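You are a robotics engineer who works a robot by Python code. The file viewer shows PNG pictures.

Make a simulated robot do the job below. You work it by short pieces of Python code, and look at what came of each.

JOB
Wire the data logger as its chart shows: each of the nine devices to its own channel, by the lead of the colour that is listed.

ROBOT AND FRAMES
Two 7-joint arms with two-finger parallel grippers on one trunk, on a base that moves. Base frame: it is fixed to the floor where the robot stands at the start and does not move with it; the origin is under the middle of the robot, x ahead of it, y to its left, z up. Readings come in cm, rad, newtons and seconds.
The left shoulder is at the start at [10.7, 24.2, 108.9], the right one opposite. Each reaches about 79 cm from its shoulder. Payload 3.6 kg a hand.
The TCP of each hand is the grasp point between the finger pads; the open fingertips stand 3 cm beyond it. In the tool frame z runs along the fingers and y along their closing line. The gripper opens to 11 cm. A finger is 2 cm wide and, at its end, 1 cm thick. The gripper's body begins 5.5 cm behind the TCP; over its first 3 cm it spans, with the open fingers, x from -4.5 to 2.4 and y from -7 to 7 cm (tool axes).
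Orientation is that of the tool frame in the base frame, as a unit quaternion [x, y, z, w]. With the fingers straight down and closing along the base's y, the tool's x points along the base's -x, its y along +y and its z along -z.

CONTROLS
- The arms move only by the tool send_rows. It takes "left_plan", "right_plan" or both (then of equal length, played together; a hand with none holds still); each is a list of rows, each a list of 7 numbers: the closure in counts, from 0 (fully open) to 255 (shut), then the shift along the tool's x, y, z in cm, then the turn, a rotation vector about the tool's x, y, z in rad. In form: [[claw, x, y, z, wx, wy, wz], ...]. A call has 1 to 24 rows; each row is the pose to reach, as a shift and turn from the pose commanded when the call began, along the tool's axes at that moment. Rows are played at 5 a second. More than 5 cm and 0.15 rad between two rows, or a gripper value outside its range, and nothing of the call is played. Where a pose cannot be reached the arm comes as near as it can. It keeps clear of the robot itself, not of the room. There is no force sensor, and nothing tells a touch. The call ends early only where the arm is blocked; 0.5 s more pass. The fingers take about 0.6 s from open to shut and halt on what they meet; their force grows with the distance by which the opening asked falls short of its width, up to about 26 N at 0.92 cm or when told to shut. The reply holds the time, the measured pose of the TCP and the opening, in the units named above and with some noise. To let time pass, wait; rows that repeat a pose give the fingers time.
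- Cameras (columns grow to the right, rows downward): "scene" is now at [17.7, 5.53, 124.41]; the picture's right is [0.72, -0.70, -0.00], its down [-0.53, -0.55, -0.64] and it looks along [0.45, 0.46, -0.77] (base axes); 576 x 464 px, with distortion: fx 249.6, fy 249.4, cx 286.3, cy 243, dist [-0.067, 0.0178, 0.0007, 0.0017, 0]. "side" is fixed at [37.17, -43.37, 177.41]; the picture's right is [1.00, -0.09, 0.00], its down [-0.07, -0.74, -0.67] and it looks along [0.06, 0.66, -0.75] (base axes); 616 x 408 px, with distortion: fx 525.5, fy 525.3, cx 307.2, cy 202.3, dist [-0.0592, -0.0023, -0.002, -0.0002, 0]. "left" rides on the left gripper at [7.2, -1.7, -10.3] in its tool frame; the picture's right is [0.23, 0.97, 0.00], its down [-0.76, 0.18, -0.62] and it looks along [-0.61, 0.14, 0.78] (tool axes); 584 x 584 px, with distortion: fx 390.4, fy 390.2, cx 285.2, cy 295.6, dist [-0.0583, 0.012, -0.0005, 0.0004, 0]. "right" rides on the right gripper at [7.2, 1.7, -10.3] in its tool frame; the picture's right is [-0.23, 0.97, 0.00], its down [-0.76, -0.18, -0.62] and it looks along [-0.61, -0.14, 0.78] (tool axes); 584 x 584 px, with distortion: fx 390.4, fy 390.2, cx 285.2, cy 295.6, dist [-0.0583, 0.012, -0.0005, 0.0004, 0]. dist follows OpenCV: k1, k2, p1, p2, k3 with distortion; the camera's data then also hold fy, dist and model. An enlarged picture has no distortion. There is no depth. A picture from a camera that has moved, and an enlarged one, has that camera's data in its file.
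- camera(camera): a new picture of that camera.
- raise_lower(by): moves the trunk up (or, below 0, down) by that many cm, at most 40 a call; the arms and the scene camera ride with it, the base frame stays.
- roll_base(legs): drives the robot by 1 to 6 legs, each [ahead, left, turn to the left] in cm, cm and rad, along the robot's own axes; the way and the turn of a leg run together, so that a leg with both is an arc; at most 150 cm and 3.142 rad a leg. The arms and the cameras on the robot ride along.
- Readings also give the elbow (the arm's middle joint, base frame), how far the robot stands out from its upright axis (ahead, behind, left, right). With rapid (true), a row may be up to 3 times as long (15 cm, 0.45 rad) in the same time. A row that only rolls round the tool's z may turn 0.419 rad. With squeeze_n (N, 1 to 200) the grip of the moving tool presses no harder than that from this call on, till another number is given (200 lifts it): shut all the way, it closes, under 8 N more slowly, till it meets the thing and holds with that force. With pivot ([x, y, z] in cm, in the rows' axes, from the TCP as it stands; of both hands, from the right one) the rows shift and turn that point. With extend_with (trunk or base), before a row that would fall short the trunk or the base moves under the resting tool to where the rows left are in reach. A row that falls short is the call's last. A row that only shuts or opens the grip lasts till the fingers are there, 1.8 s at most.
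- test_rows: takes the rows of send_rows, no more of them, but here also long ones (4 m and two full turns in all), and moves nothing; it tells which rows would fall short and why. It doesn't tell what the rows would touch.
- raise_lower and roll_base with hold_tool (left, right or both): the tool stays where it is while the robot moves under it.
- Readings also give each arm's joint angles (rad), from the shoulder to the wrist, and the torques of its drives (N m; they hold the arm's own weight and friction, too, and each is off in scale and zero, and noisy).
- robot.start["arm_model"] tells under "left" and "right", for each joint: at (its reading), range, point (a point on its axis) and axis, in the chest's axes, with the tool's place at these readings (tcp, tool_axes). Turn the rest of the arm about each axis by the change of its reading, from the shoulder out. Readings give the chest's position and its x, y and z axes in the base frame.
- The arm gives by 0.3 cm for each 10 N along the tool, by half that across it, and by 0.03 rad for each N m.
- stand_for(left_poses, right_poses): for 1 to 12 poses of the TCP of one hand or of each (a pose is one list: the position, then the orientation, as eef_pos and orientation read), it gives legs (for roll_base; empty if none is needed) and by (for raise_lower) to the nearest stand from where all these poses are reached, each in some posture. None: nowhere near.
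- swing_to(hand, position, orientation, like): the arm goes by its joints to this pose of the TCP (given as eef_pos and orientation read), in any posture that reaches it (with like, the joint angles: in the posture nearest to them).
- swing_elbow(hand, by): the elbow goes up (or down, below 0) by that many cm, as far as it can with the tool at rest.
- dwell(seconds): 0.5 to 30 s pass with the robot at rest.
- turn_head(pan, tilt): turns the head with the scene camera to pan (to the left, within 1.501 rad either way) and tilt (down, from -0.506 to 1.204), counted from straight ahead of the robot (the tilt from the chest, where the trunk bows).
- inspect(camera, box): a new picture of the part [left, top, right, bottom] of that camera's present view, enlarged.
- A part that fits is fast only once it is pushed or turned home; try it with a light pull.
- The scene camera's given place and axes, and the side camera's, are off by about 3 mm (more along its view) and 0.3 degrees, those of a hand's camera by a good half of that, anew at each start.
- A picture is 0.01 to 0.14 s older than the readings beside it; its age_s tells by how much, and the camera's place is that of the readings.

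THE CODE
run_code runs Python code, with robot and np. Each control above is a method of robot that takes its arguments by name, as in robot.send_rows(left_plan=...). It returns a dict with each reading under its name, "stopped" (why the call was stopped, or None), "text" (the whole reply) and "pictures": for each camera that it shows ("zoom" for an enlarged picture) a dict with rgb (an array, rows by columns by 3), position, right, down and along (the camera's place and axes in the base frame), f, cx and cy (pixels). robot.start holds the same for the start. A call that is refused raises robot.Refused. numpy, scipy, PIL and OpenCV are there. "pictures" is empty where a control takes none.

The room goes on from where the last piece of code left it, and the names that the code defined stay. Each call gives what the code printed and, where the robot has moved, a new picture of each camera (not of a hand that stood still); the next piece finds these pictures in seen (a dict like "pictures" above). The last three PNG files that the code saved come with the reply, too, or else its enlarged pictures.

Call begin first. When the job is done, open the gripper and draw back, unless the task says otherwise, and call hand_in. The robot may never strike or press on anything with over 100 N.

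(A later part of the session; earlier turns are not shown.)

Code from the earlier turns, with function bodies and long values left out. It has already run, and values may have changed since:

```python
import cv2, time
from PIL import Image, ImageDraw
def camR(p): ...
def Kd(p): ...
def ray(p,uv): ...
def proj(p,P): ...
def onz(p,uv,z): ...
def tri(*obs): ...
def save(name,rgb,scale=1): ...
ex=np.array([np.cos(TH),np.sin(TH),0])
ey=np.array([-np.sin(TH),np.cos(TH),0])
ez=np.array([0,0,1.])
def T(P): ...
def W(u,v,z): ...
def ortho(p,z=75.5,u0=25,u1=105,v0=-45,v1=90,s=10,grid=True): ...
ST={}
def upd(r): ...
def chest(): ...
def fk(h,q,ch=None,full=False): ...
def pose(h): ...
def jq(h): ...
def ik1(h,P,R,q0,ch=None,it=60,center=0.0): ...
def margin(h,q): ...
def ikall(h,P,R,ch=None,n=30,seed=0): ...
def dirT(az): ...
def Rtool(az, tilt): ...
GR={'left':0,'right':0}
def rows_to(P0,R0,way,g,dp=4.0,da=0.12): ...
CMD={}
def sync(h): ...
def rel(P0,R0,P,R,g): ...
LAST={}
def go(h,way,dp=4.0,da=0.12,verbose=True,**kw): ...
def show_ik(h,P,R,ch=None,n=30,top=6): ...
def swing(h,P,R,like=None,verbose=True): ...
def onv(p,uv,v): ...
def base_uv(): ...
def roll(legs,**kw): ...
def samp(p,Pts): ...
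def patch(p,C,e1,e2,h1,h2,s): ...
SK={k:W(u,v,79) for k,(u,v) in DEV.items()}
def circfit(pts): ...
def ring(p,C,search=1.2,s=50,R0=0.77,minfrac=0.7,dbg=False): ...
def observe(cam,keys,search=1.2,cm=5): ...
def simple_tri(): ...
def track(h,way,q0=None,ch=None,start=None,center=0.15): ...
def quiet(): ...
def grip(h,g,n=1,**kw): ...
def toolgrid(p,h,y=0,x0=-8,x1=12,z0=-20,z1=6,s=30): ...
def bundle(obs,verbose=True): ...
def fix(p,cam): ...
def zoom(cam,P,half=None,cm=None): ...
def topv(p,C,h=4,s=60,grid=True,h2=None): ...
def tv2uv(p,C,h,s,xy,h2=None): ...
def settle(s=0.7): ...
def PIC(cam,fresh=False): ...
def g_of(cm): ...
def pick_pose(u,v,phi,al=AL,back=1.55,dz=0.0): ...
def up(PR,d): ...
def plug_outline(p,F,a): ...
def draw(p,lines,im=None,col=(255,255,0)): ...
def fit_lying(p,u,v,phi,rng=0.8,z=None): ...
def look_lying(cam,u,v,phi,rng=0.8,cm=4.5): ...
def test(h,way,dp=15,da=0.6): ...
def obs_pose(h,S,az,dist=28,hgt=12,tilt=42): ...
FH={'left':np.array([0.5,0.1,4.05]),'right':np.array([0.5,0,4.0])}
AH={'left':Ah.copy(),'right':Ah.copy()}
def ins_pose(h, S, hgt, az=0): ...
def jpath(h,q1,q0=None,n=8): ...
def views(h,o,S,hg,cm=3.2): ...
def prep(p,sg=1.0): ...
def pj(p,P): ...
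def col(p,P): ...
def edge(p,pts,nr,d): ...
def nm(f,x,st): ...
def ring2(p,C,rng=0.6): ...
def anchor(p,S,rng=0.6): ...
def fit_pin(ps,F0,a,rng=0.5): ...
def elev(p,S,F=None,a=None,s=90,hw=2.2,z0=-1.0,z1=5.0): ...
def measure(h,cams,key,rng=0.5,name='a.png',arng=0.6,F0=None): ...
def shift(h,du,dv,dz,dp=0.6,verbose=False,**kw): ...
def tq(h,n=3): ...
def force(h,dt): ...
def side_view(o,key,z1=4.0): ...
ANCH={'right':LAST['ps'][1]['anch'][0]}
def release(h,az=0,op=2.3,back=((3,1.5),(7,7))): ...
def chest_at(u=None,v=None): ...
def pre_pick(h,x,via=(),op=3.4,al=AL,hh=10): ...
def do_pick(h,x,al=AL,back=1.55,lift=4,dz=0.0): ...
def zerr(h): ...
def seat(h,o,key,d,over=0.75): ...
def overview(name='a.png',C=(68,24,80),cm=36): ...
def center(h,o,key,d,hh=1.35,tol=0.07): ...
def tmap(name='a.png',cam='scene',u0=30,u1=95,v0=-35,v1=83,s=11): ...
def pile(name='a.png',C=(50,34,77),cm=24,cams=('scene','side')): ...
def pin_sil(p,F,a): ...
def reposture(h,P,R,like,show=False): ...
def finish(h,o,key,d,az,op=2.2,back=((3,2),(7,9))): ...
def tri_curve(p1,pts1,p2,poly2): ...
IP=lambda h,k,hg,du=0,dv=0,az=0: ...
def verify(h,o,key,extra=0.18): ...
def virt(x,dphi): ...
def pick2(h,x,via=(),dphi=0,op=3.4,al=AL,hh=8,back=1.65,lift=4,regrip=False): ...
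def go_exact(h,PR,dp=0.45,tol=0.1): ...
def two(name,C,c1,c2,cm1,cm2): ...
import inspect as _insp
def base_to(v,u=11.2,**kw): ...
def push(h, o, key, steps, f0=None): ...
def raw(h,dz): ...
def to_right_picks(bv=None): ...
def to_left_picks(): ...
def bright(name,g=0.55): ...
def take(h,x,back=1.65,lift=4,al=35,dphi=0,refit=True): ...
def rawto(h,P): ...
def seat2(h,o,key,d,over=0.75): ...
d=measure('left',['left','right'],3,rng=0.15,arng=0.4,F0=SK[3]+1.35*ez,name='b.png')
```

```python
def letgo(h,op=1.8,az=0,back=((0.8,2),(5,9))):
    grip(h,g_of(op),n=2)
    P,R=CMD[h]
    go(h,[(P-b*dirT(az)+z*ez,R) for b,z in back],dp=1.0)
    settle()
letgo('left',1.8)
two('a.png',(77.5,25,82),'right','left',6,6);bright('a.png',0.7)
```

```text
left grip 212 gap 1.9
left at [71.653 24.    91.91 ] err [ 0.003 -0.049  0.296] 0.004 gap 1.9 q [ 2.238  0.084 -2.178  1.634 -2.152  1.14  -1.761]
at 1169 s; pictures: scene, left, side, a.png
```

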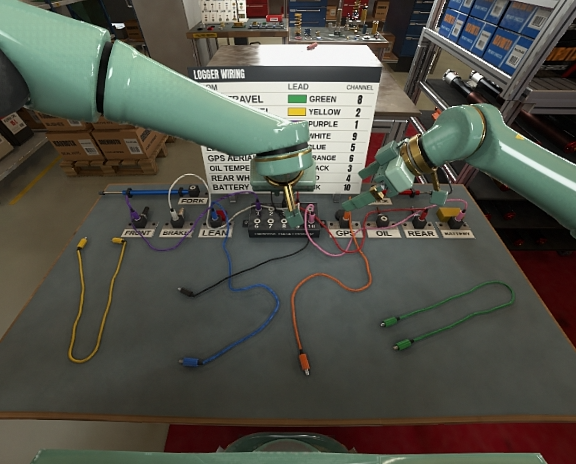

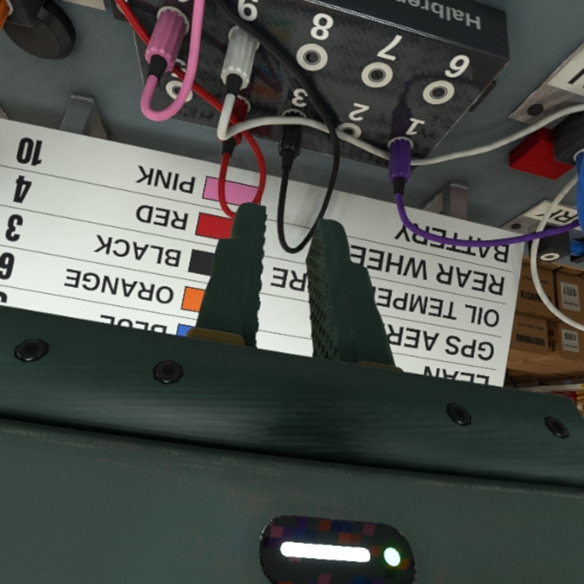

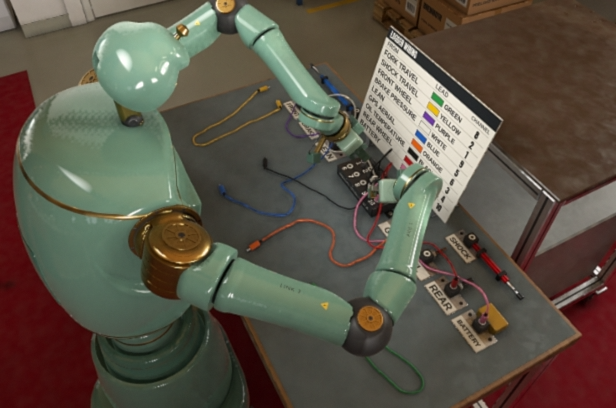

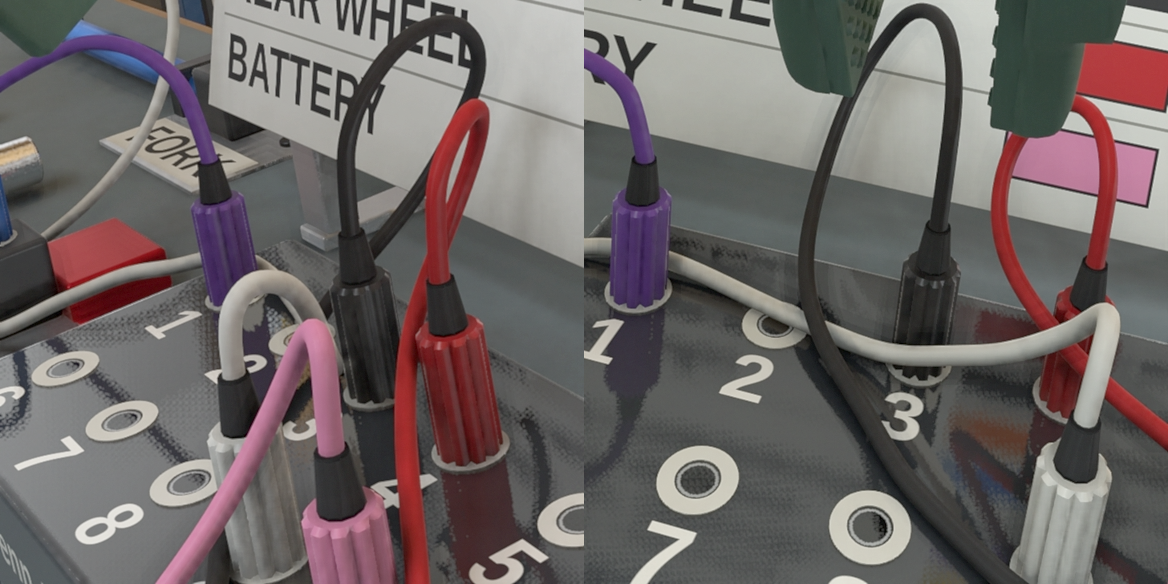

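```python
to_right_picks()
go('left',(W(60,70,108),Rtool(-80,15)),verbose=False)
tmap()
x,im=look_lying('scene',57,45,72,1.5);save('b.png',im);bright('b.png')
```

```text
left grip 0 gap 10.98
goal [ 2.19   1.249 -1.597  1.638 -1.963  2.177  1.446] 0.0 margin 0.69
tcp range [ 58.  53. 104.] [ 60.  63. 106.]
left at [ 59.939  62.927 106.08 ] err [-0.061 -0.092  0.08 ] 0.006 q [ 2.211  1.253 -1.614  1.646 -1.957  2.171  1.456] t 1177.2
goal [ 2.295  0.971 -1.765  1.956 -1.928  2.047 -2.152] 0.0 margin 0.56
tcp range [ 58.  -7. 103.] [ 62.  -3. 104.]
right at [ 57.939  -2.972 103.02 ] err [-0.061  0.01   0.02 ] 0.002 q [ 2.286  0.974 -1.763  1.967 -1.929  2.039 -2.143] t 1183.1
scene plug [55.72 46.15 67.27]
at 1185 s; pictures: scene, right, left, side, a.png, b.png
```

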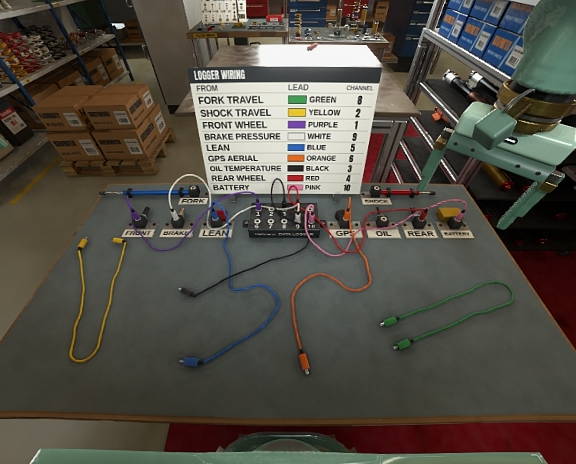

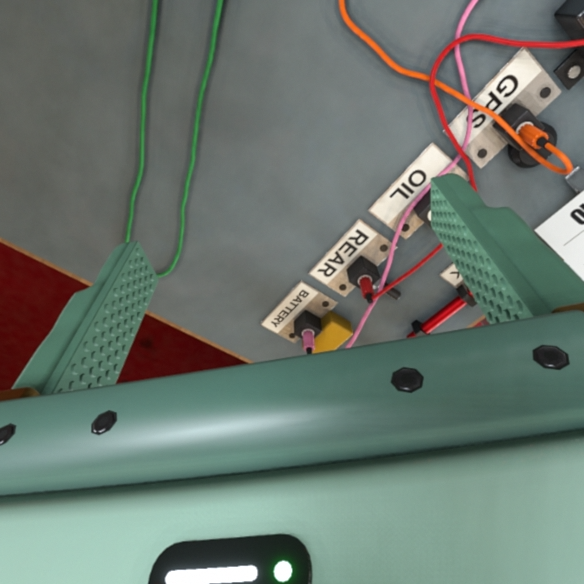

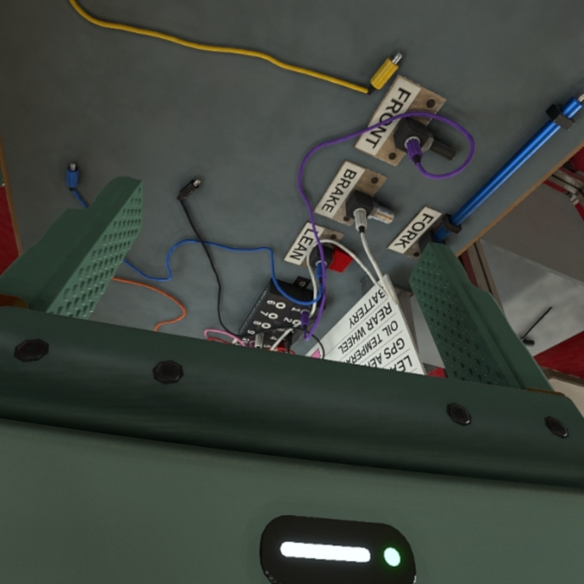

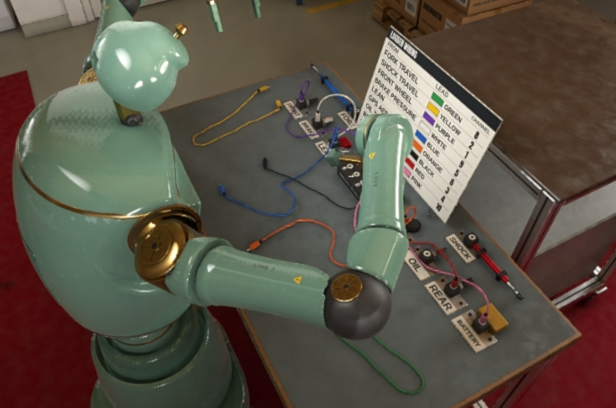

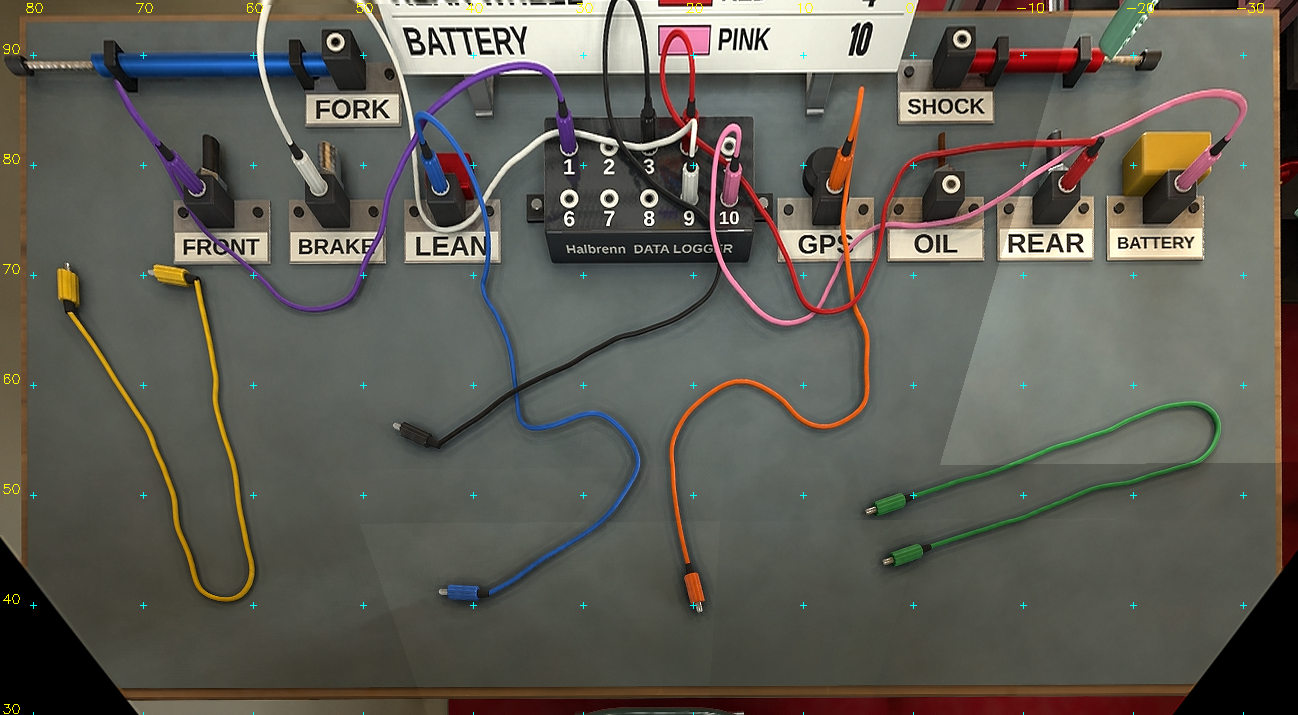

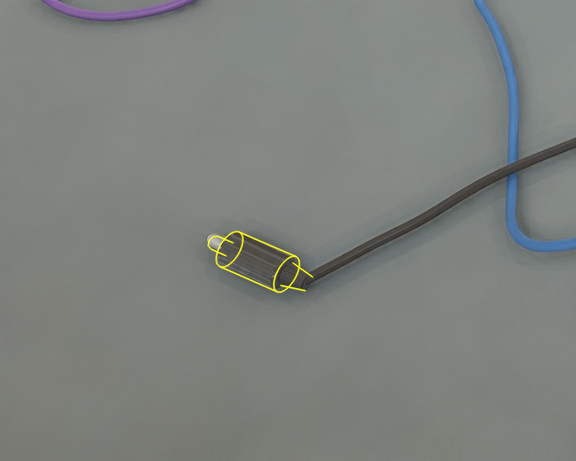

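```python
def plan_pick(h,x,via,bvs,dphis=(0,)):
    b0=base_uv()[0][1]
    for bv in bvs:
        ch=chest_at(v=bv);st=(CMD[h][0]+W(0,bv-b0,0),CMD[h][1])
        for dp in dphis:
            PR=pick_pose(*virt(x,dp),back=1.65);t=track(h,list(via)+[up(PR,8),PR],ch=ch,start=st);print(bv,dp,t[0].round(2),t[1:])
plan_pick('right',x,[(W(55,28,99),Rtool(-80,-35))],(23,30,38,46),(0,12))
```

```text
23 0 [ 1.23  0.07 -1.64  1.67 -2.84  0.83  0.53] (0.02, np.float64(92.3), np.float64(5.28))
23 12 [ 1.25  0.09 -1.6   1.59 -2.53  0.65  0.11] (0.33, np.float64(92.8), np.float64(0.0))
30 0 [ 1.06  0.29 -1.46  1.87 -2.84  0.89  0.26] (0.02, np.float64(88.9), np.float64(3.68))
30 12 [ 1.19  0.31 -1.53  1.79 -2.49  0.69 -0.01] (0.37, np.float64(91.8), np.float64(0.0))
38 0 [ 0.94  0.53 -1.32  2.04 -2.8   0.87  0.07] (0.06, np.float64(88.3), np.float64(0.0))
38 12 [ 1.14  0.56 -1.48  1.94 -2.35  0.66 -0.19] (0.37, np.float64(92.4), np.float64(0.0))
46 0 [ 0.89  0.78 -1.25  2.14 -2.58  0.73 -0.06] (0.22, np.float64(91.0), np.float64(0.0))
46 12 [ 1.13  0.81 -1.46  2.03 -2.07  0.57 -0.44] (0.32, np.float64(94.9), np.float64(0.0))
at 1185 s; pictures: none, as the robot has not moved
```

```python
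def hover(h,x,via=(),dphi=0,op=3.2,hh=8,back=1.65):
    PR=pick_pose(*virt(x,dphi),back=back);way=list(via)+[up(PR,hh),up(PR,2.5)]
    t=track(h,way+[PR]);print('track',t)
    if t[3]>0.3: print('NOT MOVING');return None
    if GR[h]!=g_of(op): grip(h,g_of(op))
    if not go(h,way): return None
    x,im=look_lying(h,*x);save('a.png',im);return x
x=hover('right',x,[(W(55,24,99),Rtool(-75,-35))],dphi=13,op=3.0);bright('a.png')
```

```text
track (array([ 1.248,  0.095, -1.595,  1.586, -2.484,  0.649,  0.06 ]), 0.38, np.float64(92.8), np.float64(0.0))
right grip 185 gap 3.06
right at [54.85  42.985 81.03 ] err [ 0.127  0.206 -0.01 ] 0.005 gap 3.06 q [ 1.197  0.093 -1.489  1.618 -2.498  0.768 -0.045]
right plug [55.98 46.08 64.09]
at 1190 s; pictures: scene, right, side, a.png
```

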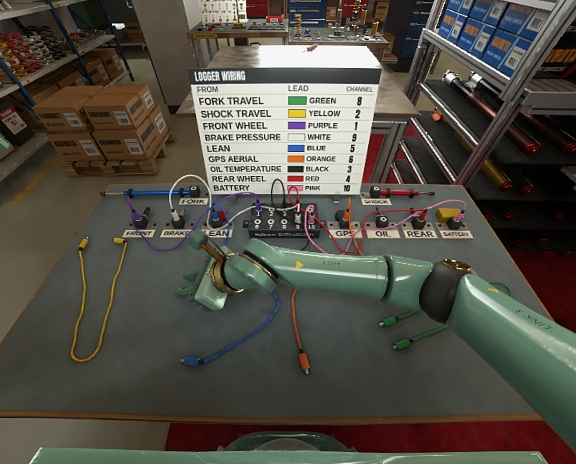

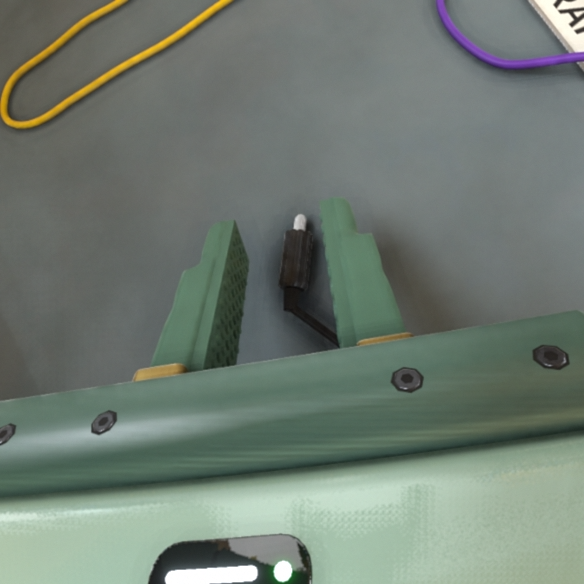

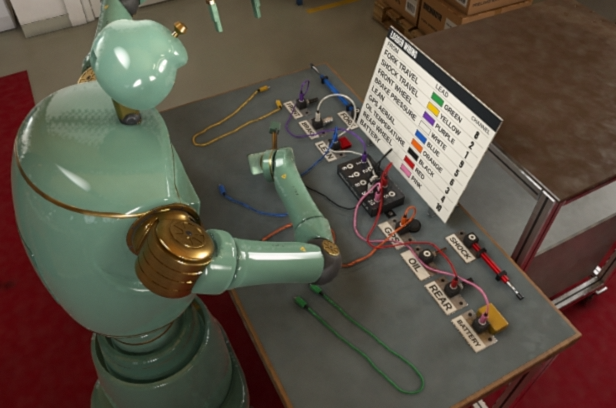

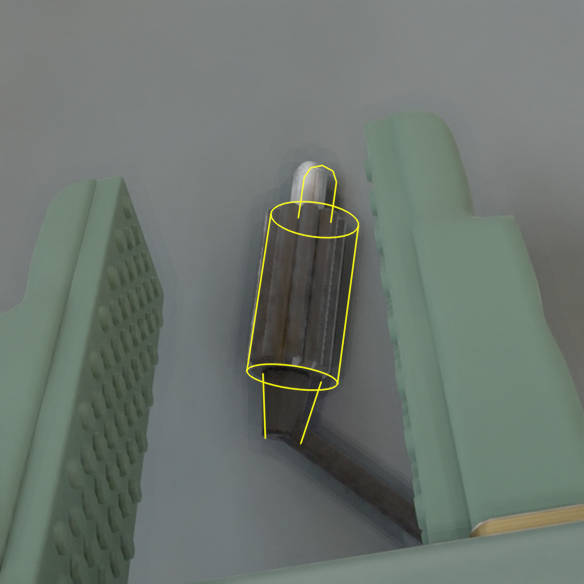

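```python
PR=take('right',x,dphi=14);bright('a.png')
```

```text
right plug [55.85 46.11 65.18]
right exact err [ 0.06 -0.06  0.02]
right grip 210 gap 1.93
right grip 219 gap 1.53
right grip 255 gap 1.15
right at [54.629 42.889 82.46 ] err [-0.126  0.114 -0.08 ] 0.006 gap 1.15 q [ 1.204  0.094 -1.466  1.663 -2.552  0.829 -0.009]
at 1197 s; pictures: scene, right, side, a.png
```

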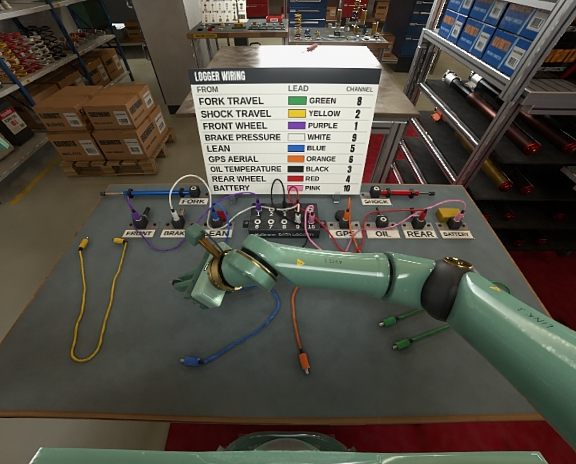

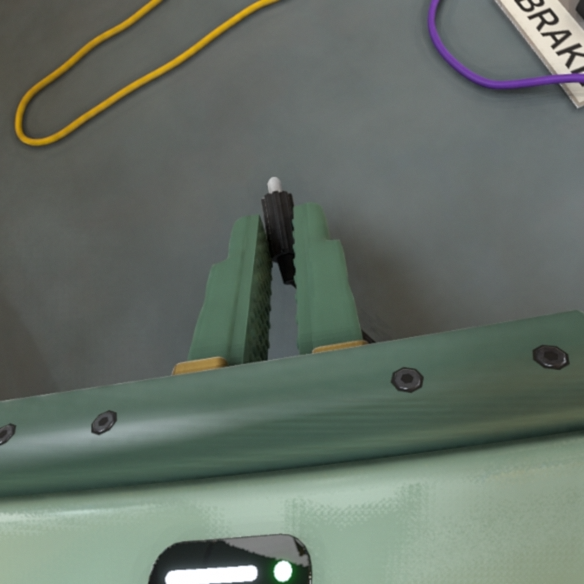

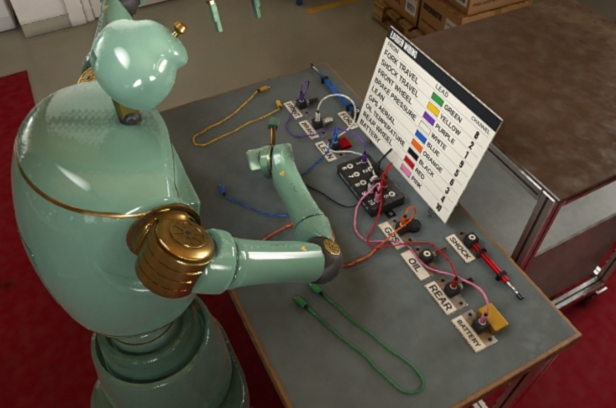

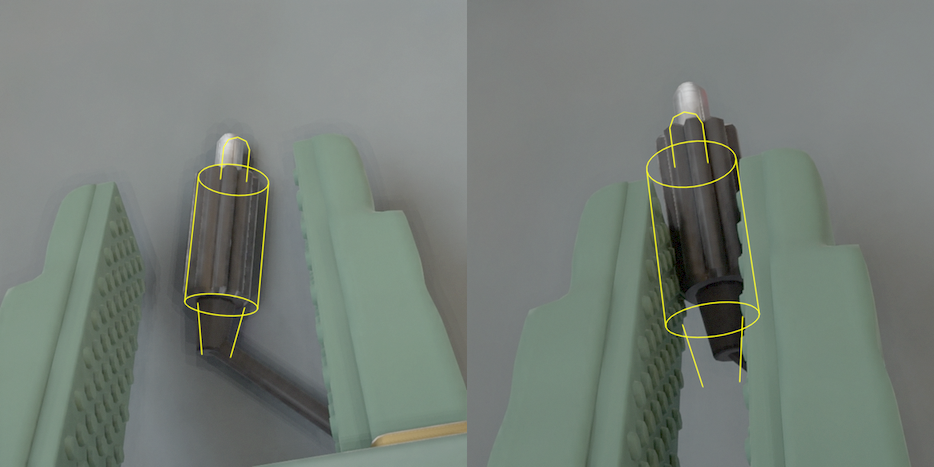

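```python
def regrip(h,op=2.6,back=1.65):
    P,R=CMD[h];F=P+R@FH[h];a=R@AH[h];f=T(F);phi=np.degrees(np.arctan2(a@ey,a@ex))
    PR=pick_pose(f[0],f[1],phi,back=back)
    go(h,up(PR,0.08),dp=0.7,verbose=False);grip(h,g_of(op),n=2)
    go(h,up(PR,1.5),dp=0.7,verbose=False)
    x,im=look_lying(h,f[0],f[1],phi,rng=0.8)
    return take(h,x,back=back)
PR=regrip('right');bright('a.png')
```

```text
right grip 194 gap 2.65
right plug [55.54 46.82 81.09]
right plug [55.81 46.83 79.09]
right exact err [-0.03  0.01  0.02]
right grip 255 gap 1.17
right at [55.042 43.393 82.59 ] err [ 0.   -0.   -0.03] 0.004 gap 1.17 q [ 1.216  0.077 -1.47   1.637 -2.527  0.813 -0.016]
at 1208 s; pictures: scene, right, side, a.png
```

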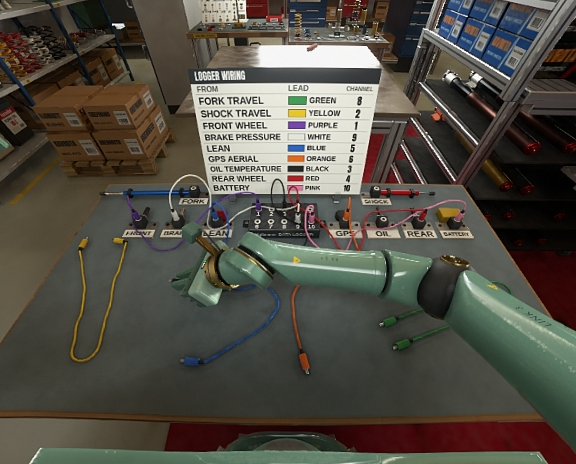

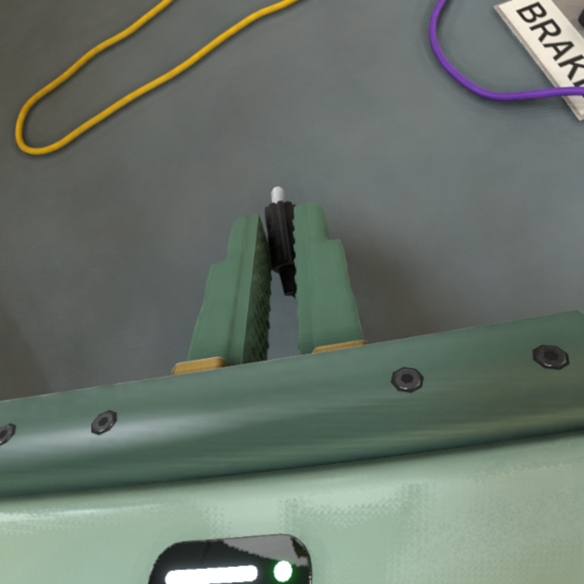

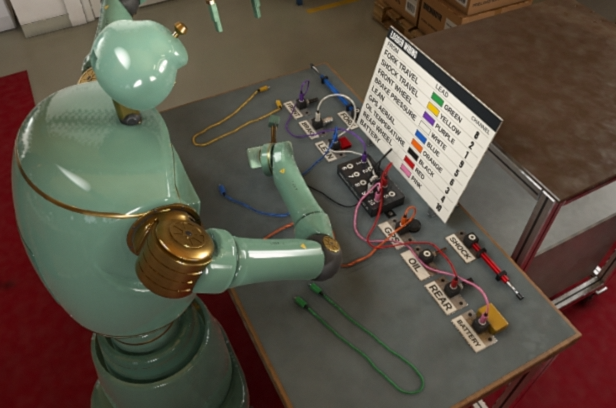

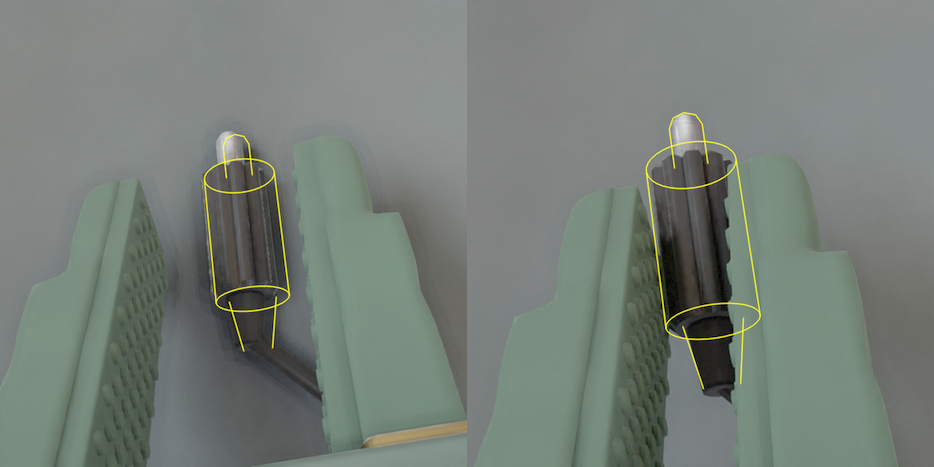

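```python
w=[(W(56,38,96),Rtool(-85,-55)),(W(60,28,115),Rtool(-80,-62)),(W(66,20,133),Rtool(-80,-78))]
t=track('right',w);print(t)
if t[3]<0.3:
    go('right',w,dp=2.0)
    OP=obs_pose('left',SK[3],-60,34,22,40);go('left',OP)
    settle();two('a.png',(77,22,87),'left','scene',10,14);bright('a.png',0.75)
```

```text
(array([ 2.061,  0.382, -0.995,  1.051, -1.106,  1.581, -1.222]), 0.52, np.float64(96.0), np.float64(0.0))
right at [ 65.739  20.062 132.91 ] err [-0.261  0.062 -0.09 ] 0.004 gap 1.17 q [ 1.995  0.358 -0.864  1.082 -1.244  1.625 -1.182]
left at [68.962 43.834 98.04 ] err [ 0.039  0.075 -0.168] 0.008 gap 10.98 q [ 1.672  1.004 -1.311  1.791 -1.747  1.25   2.477]
at 1218 s; pictures: scene, right, left, side, a.png
```

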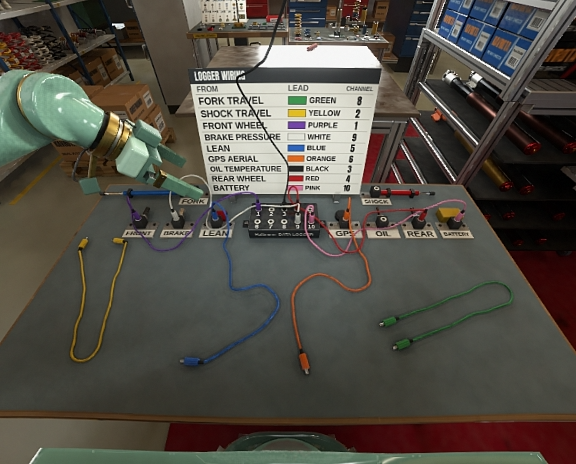

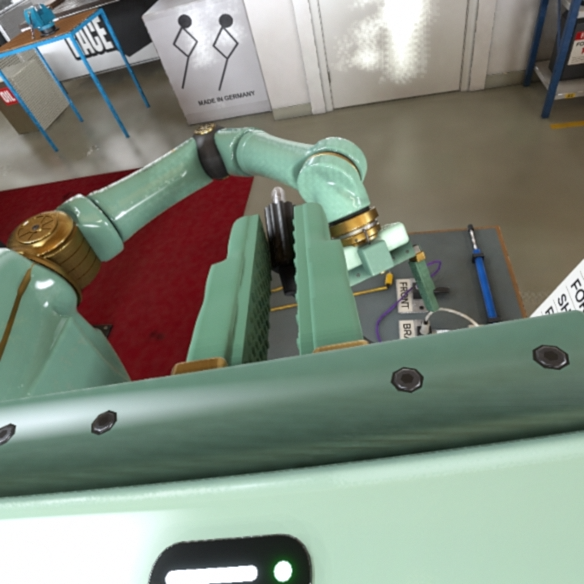

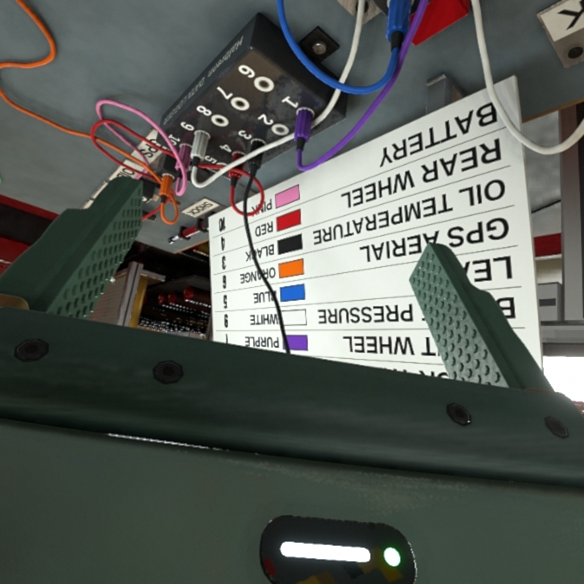

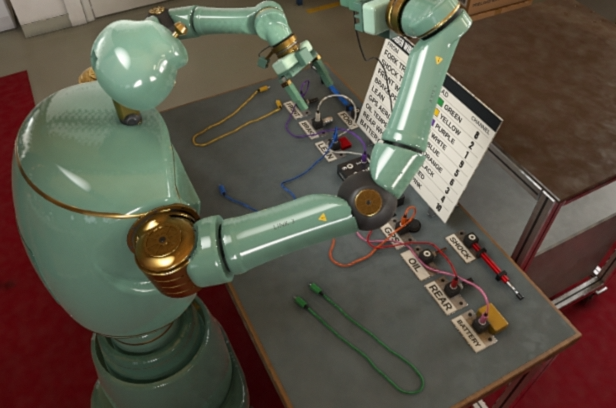

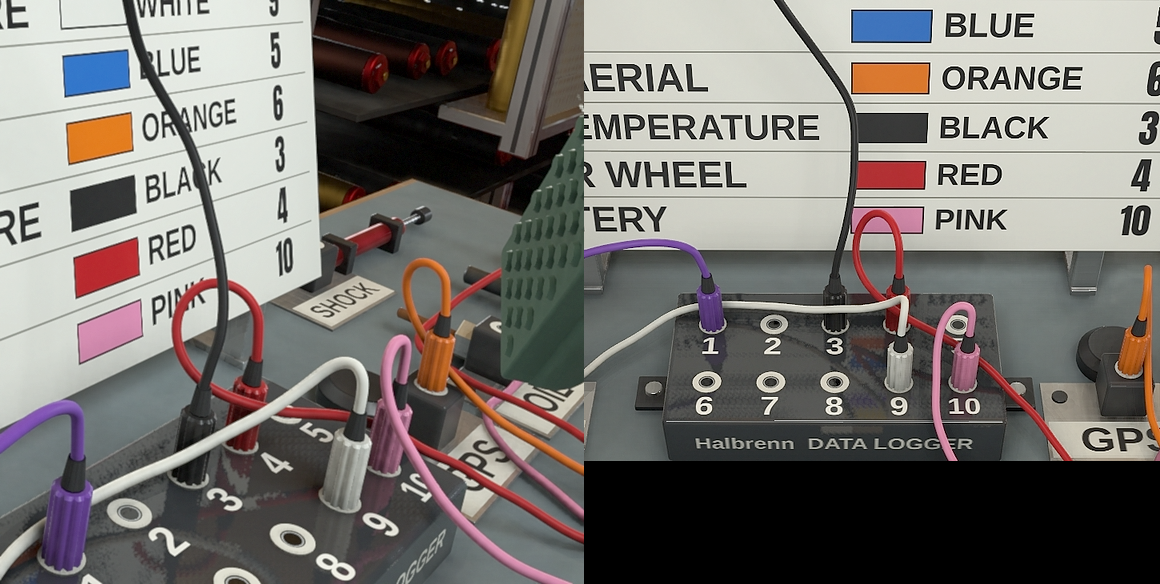

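```python
w=[(W(70,4,127),Rtool(-80,-70)),(W(76,-12,114),Rtool(-70,-45)),(W(80,-18,102),Rtool(-45,-5)),(W(82,-18,94),Rtool(-15,25))]
for i in range(1,5): print(track('right',w[:i]))
```

```text
(array([ 2.103,  0.557, -1.181,  0.754, -1.299,  2.169, -1.798]), 0.69, np.float64(117.2), np.float64(0.0))
(array([ 2.187,  0.477, -2.253,  0.251, -1.593,  2.842, -2.982]), 0.02, np.float64(117.2), np.float64(11.57))
(array([ 2.187,  0.498, -2.253,  0.565, -1.526,  1.942, -2.936]), 0.02, np.float64(117.2), np.float64(14.08))
(array([ 2.019,  0.767, -1.934,  1.074, -1.935,  1.281, -2.893]), 0.02, np.float64(113.8), np.float64(14.08))
at 1218 s; pictures: none, as the robot has not moved
```

```python
opts={'a':[(W(68,6,127),Rtool(-70,-50)),(W(72,-6,118),Rtool(-40,10)),(W(79,-16,104),Rtool(-10,40)),(W(82,-18,94),Rtool(-10,38))],
'b':[(W(69,4,127),Rtool(-90,-70)),(W(74,-10,114),Rtool(-95,-50)),(W(76,-16,103),Rtool(-60,-10)),(W(82,-18,94),Rtool(-15,35))]}
for bv in (23,14,8):
    ch=chest_at(v=bv);q0,e=ik1('right',*CMD['right'],jq('right'),ch,center=0.15)
    for k,w in opts.items(): print(bv,round(e,2),k,[track('right',w[:i],q0=q0,ch=ch)[1::2] for i in range(1,5)])
```

```text
23 0.0 a [(0.2, np.float64(0.0)), (0.02, np.float64(6.45)), (0.02, np.float64(6.45)), (0.02, np.float64(6.45))]
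23 0.0 b [(0.85, np.float64(0.0)), (0.66, np.float64(0.0)), (0.02, np.float64(1.79)), (0.02, np.float64(1.79))]
14 0.0 a [(0.49, np.float64(0.0)), (0.14, np.float64(0.0)), (0.14, np.float64(0.0)), (0.14, np.float64(0.0))]
14 0.0 b [(0.66, np.float64(0.0)), (0.66, np.float64(0.0)), (0.43, np.float64(0.0)), (0.43, np.float64(0.0))]
8 0.0 a [(0.42, np.float64(0.0)), (0.05, np.float64(0.41)), (0.05, np.float64(0.41)), (0.05, np.float64(0.41))]
8 0.0 b [(0.52, np.float64(0.0)), (0.52, np.float64(0.0)), (0.52, np.float64(0.0)), (0.52, np.float64(0.0))]
at 1218 s; pictures: none, as the robot has not moved
```

```python
go('left',(W(62,52,103),Rtool(-65,35)),verbose=False)
base_to(13,hold_tool='right')
w=opts['b'];t=track('right',w);print(t)
if t[3]<0.3:
    go('right',w[:3],dp=2.0)
    settle();two('a.png',(79,12,85),'left','scene',14,18);bright('a.png',0.75)
```

```text
base (array([11.353, 13.005]), np.float64(0.008935746031829561)) t 1221.9
(array([ 2.054,  0.729, -1.978,  1.419, -2.232,  1.206, -2.366]), 0.5, np.float64(114.8), np.float64(0.0))
right at [ 75.971 -16.078 103.16 ] err [-0.029 -0.078  0.16 ] 0.004 gap 1.17 q [ 2.087  0.545 -1.751  0.843 -1.951  2.162 -2.524]
at 1229 s; pictures: scene, right, left, side, a.png
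```

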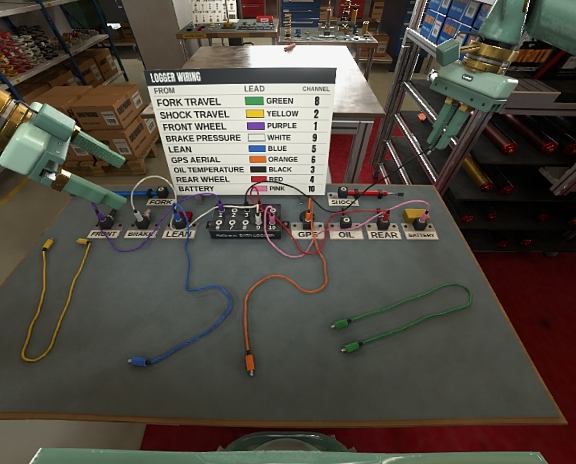

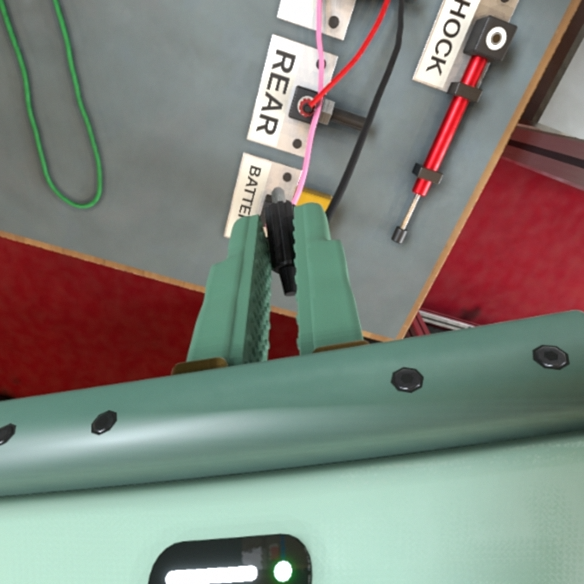

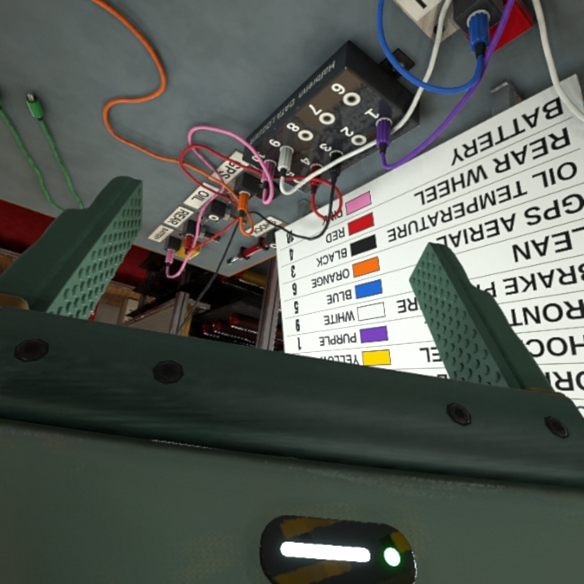

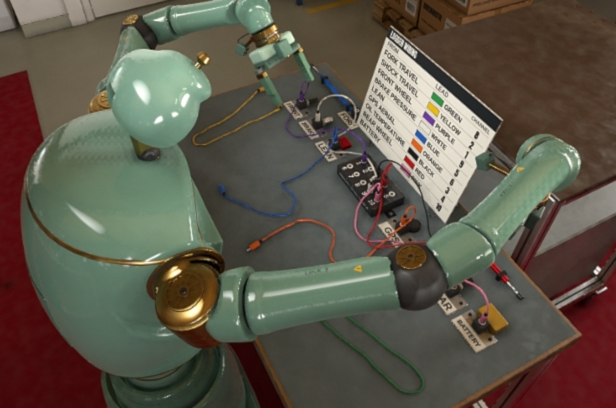

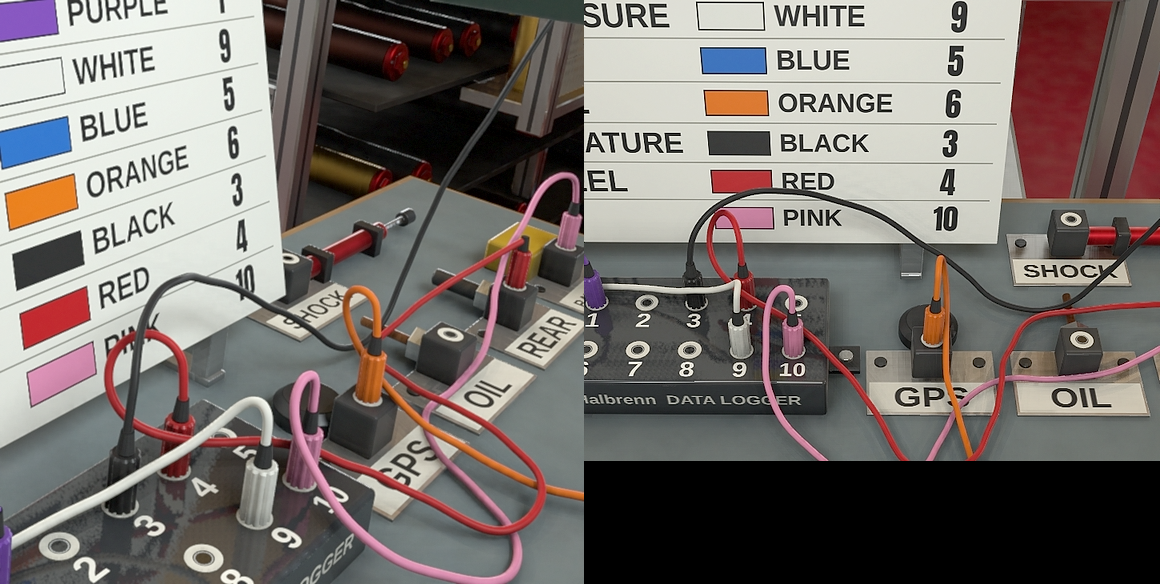

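```python
w=[(W(82,-19,94),Rtool(-15,35)),(W(80,-16,91),Rtool(0,35)),IP('right','OIL',8,du=0,dv=-5),IP('right','OIL',6,du=-0.5)]
t=track('right',w);print(t)
OP=obs_pose('left',SK['OIL'],-62,32,19,40);t2=track('left',[up(OP,4),OP]);print(T(OP[0]),t2)
if t[3]<0.3 and t2[3]<0.3:
    go('right',w,dp=1.5)
    go('left',[up(OP,4),OP])
    settle();two('a.png',T(SK['OIL'])+[1,-2,3],'left','right',9,8);bright('a.png',0.75)
```

```text
(array([ 2.016,  0.583, -2.03 ,  1.814, -2.475,  1.23 , -2.006]), 0.39, np.float64(113.3), np.float64(0.0))
[67.969 16.199 94.568] (array([ 1.411,  0.525, -1.079,  1.815, -2.311,  1.444,  2.793]), 0.18, np.float64(100.1), np.float64(0.0))
right at [73.508 -2.244 88.78 ] err [ 0.105 -0.107  0.296] 0.004 gap 1.17 q [ 1.829  0.639 -1.784  1.81  -2.609  1.398 -2.176]
left at [67.965 16.381 95.04 ] err [-0.003  0.182  0.472] 0.003 gap 10.98 q [ 1.628  0.599 -1.36   1.822 -2.096  1.197  2.937]
at 1238 s; pictures: scene, right, left, side, a.png
```

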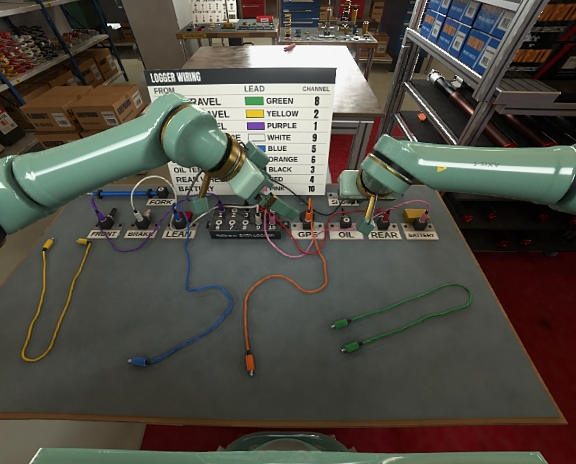

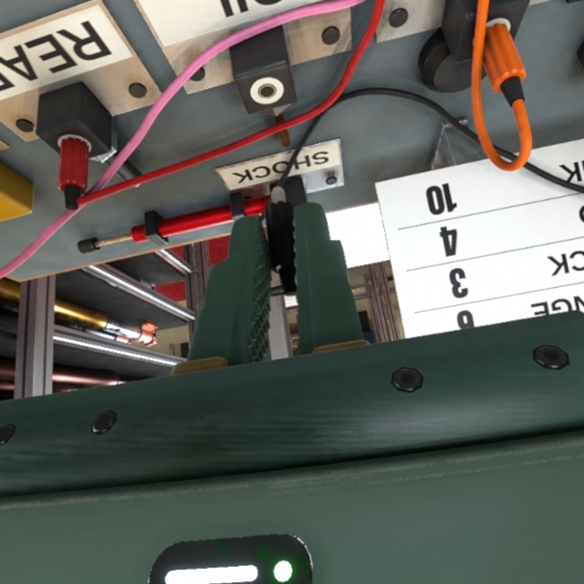

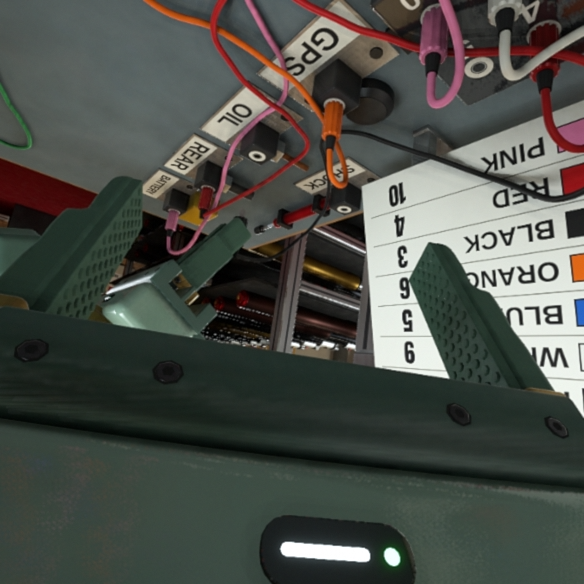

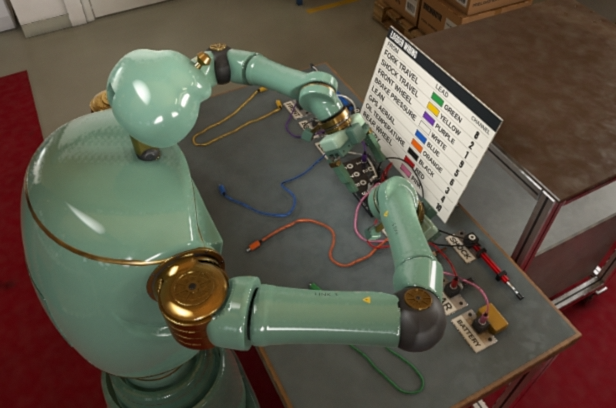

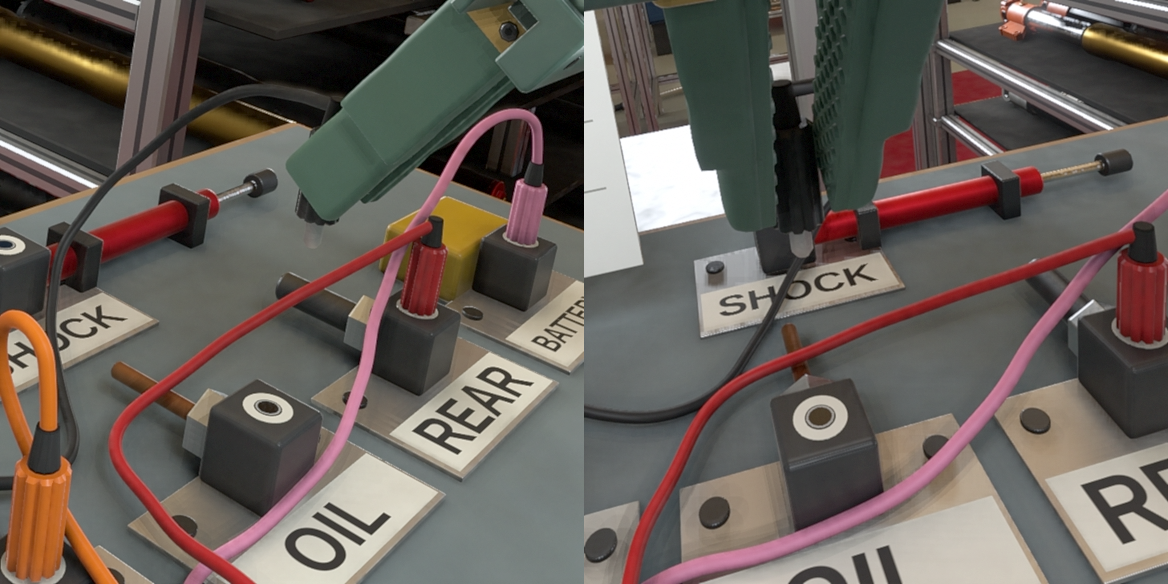

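```python
go('right',[IP('right','OIL',3,du=-0.4),IP('right','OIL',1.9)],dp=0.6)
d=measure('right',['right','left'],'OIL');bright('a.png',0.7)
```

```text
right at [73.861 -2.384 84.64 ] err [-0.042 -0.246  0.256] 0.006 gap 1.17 q [ 1.744  0.618 -1.806  1.758 -2.67   1.328 -2.126]
offset [ 0.03 -0.2   2.2 ] score 1.33 model [-0.04 -0.23  2.18] anch [(array([ 0.02, -0.12,  0.  ]), np.float64(1.0), np.float64(2.33)), (array([0.05, 0.12, 0.  ]), np.float64(1.006), np.float64(2.35))]
at 1241 s; pictures: scene, right, side, a.png
```

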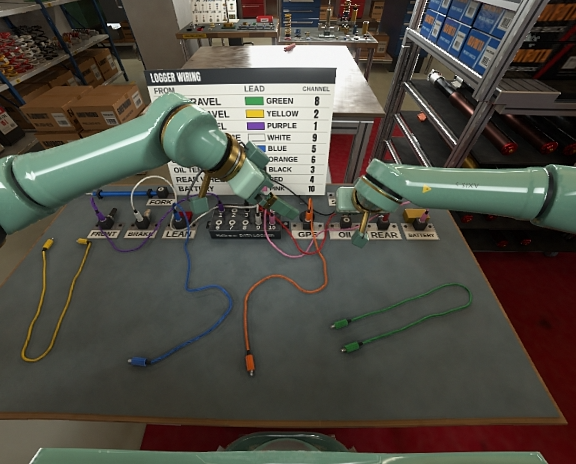

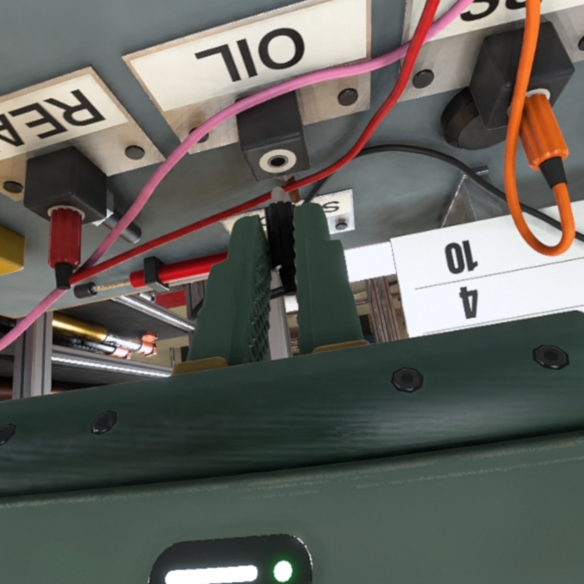

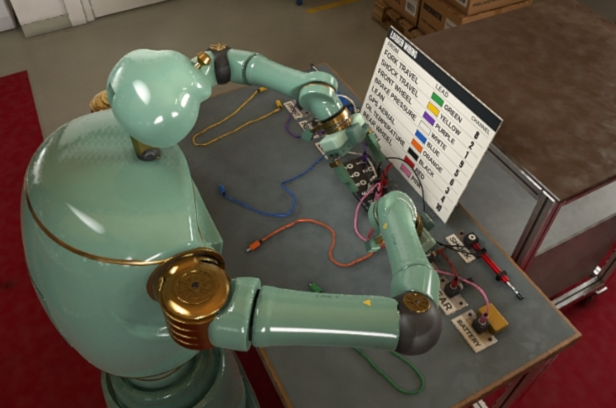

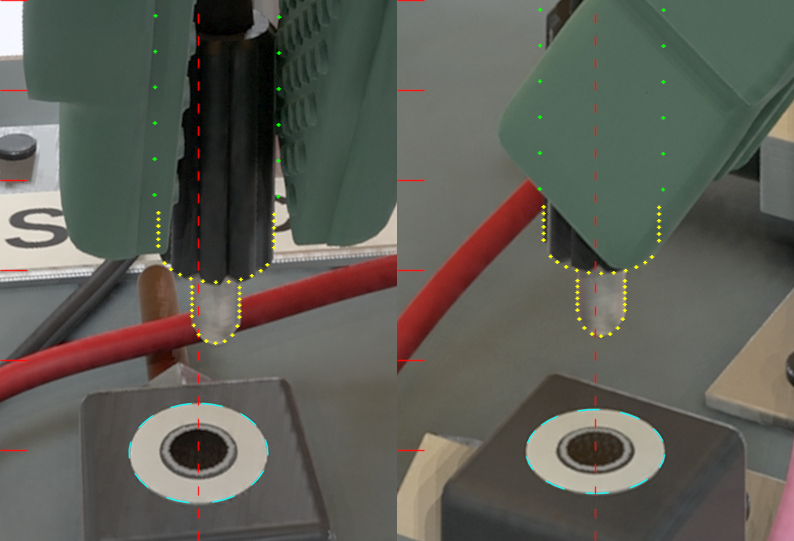

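```python
def finish2(h,o,key,d,az=0,op=2.2,back=((0.8,2),(5,9))):
    d=center(h,o,key,d)
    if d is None: return False
    ok=seat2(h,o,key,d)
    if ok:
        letgo(h,op,az,back)
        a=np.array(Image.open('a.png'));zb=zoom(o,SK[key]+1.5*ez,cm=4)['rgb'][::-1,::-1]
        zb=cv2.resize(np.ascontiguousarray(zb),(a.shape[0]*zb.shape[1]//zb.shape[0],a.shape[0]));save('a.png',np.hstack([a,zb]))
    return ok
ok=finish2('right','left','OIL',d,op=2.4);bright('a.png',0.7);print(ok)
```

```text
offset [0.05 0.03 1.34] score 1.2 model [0.11 0.2  1.32] anch [(array([ 0.14, -0.2 ,  0.  ]), np.float64(0.988), np.float64(1.97)), (array([0.05, 0.12, 0.  ]), np.float64(1.008), np.float64(2.0))]
 asked 0.40 face at 0.58 gap 1.16 dtorque -3.1
 asked -0.55 face at -0.12 gap 1.16 dtorque -5.5
 asked -0.75 face at -0.13 gap 1.16 dtorque -6.8
 asked 0.22 face at -0.03 gap 1.16 dtorque 4.5
 asked -0.23 face at -0.05 gap 1.16 dtorque -1.5
SEATED
right grip 198 gap 2.45
right at [68.902 -2.097 91.28 ] err [ 0.068 -0.142  0.318] 0.003 gap 2.45 q [ 1.887  0.696 -1.78   2.012 -2.644  1.532 -2.135]
True
at 1253 s; pictures: scene, right, side, b.png, a.png
```

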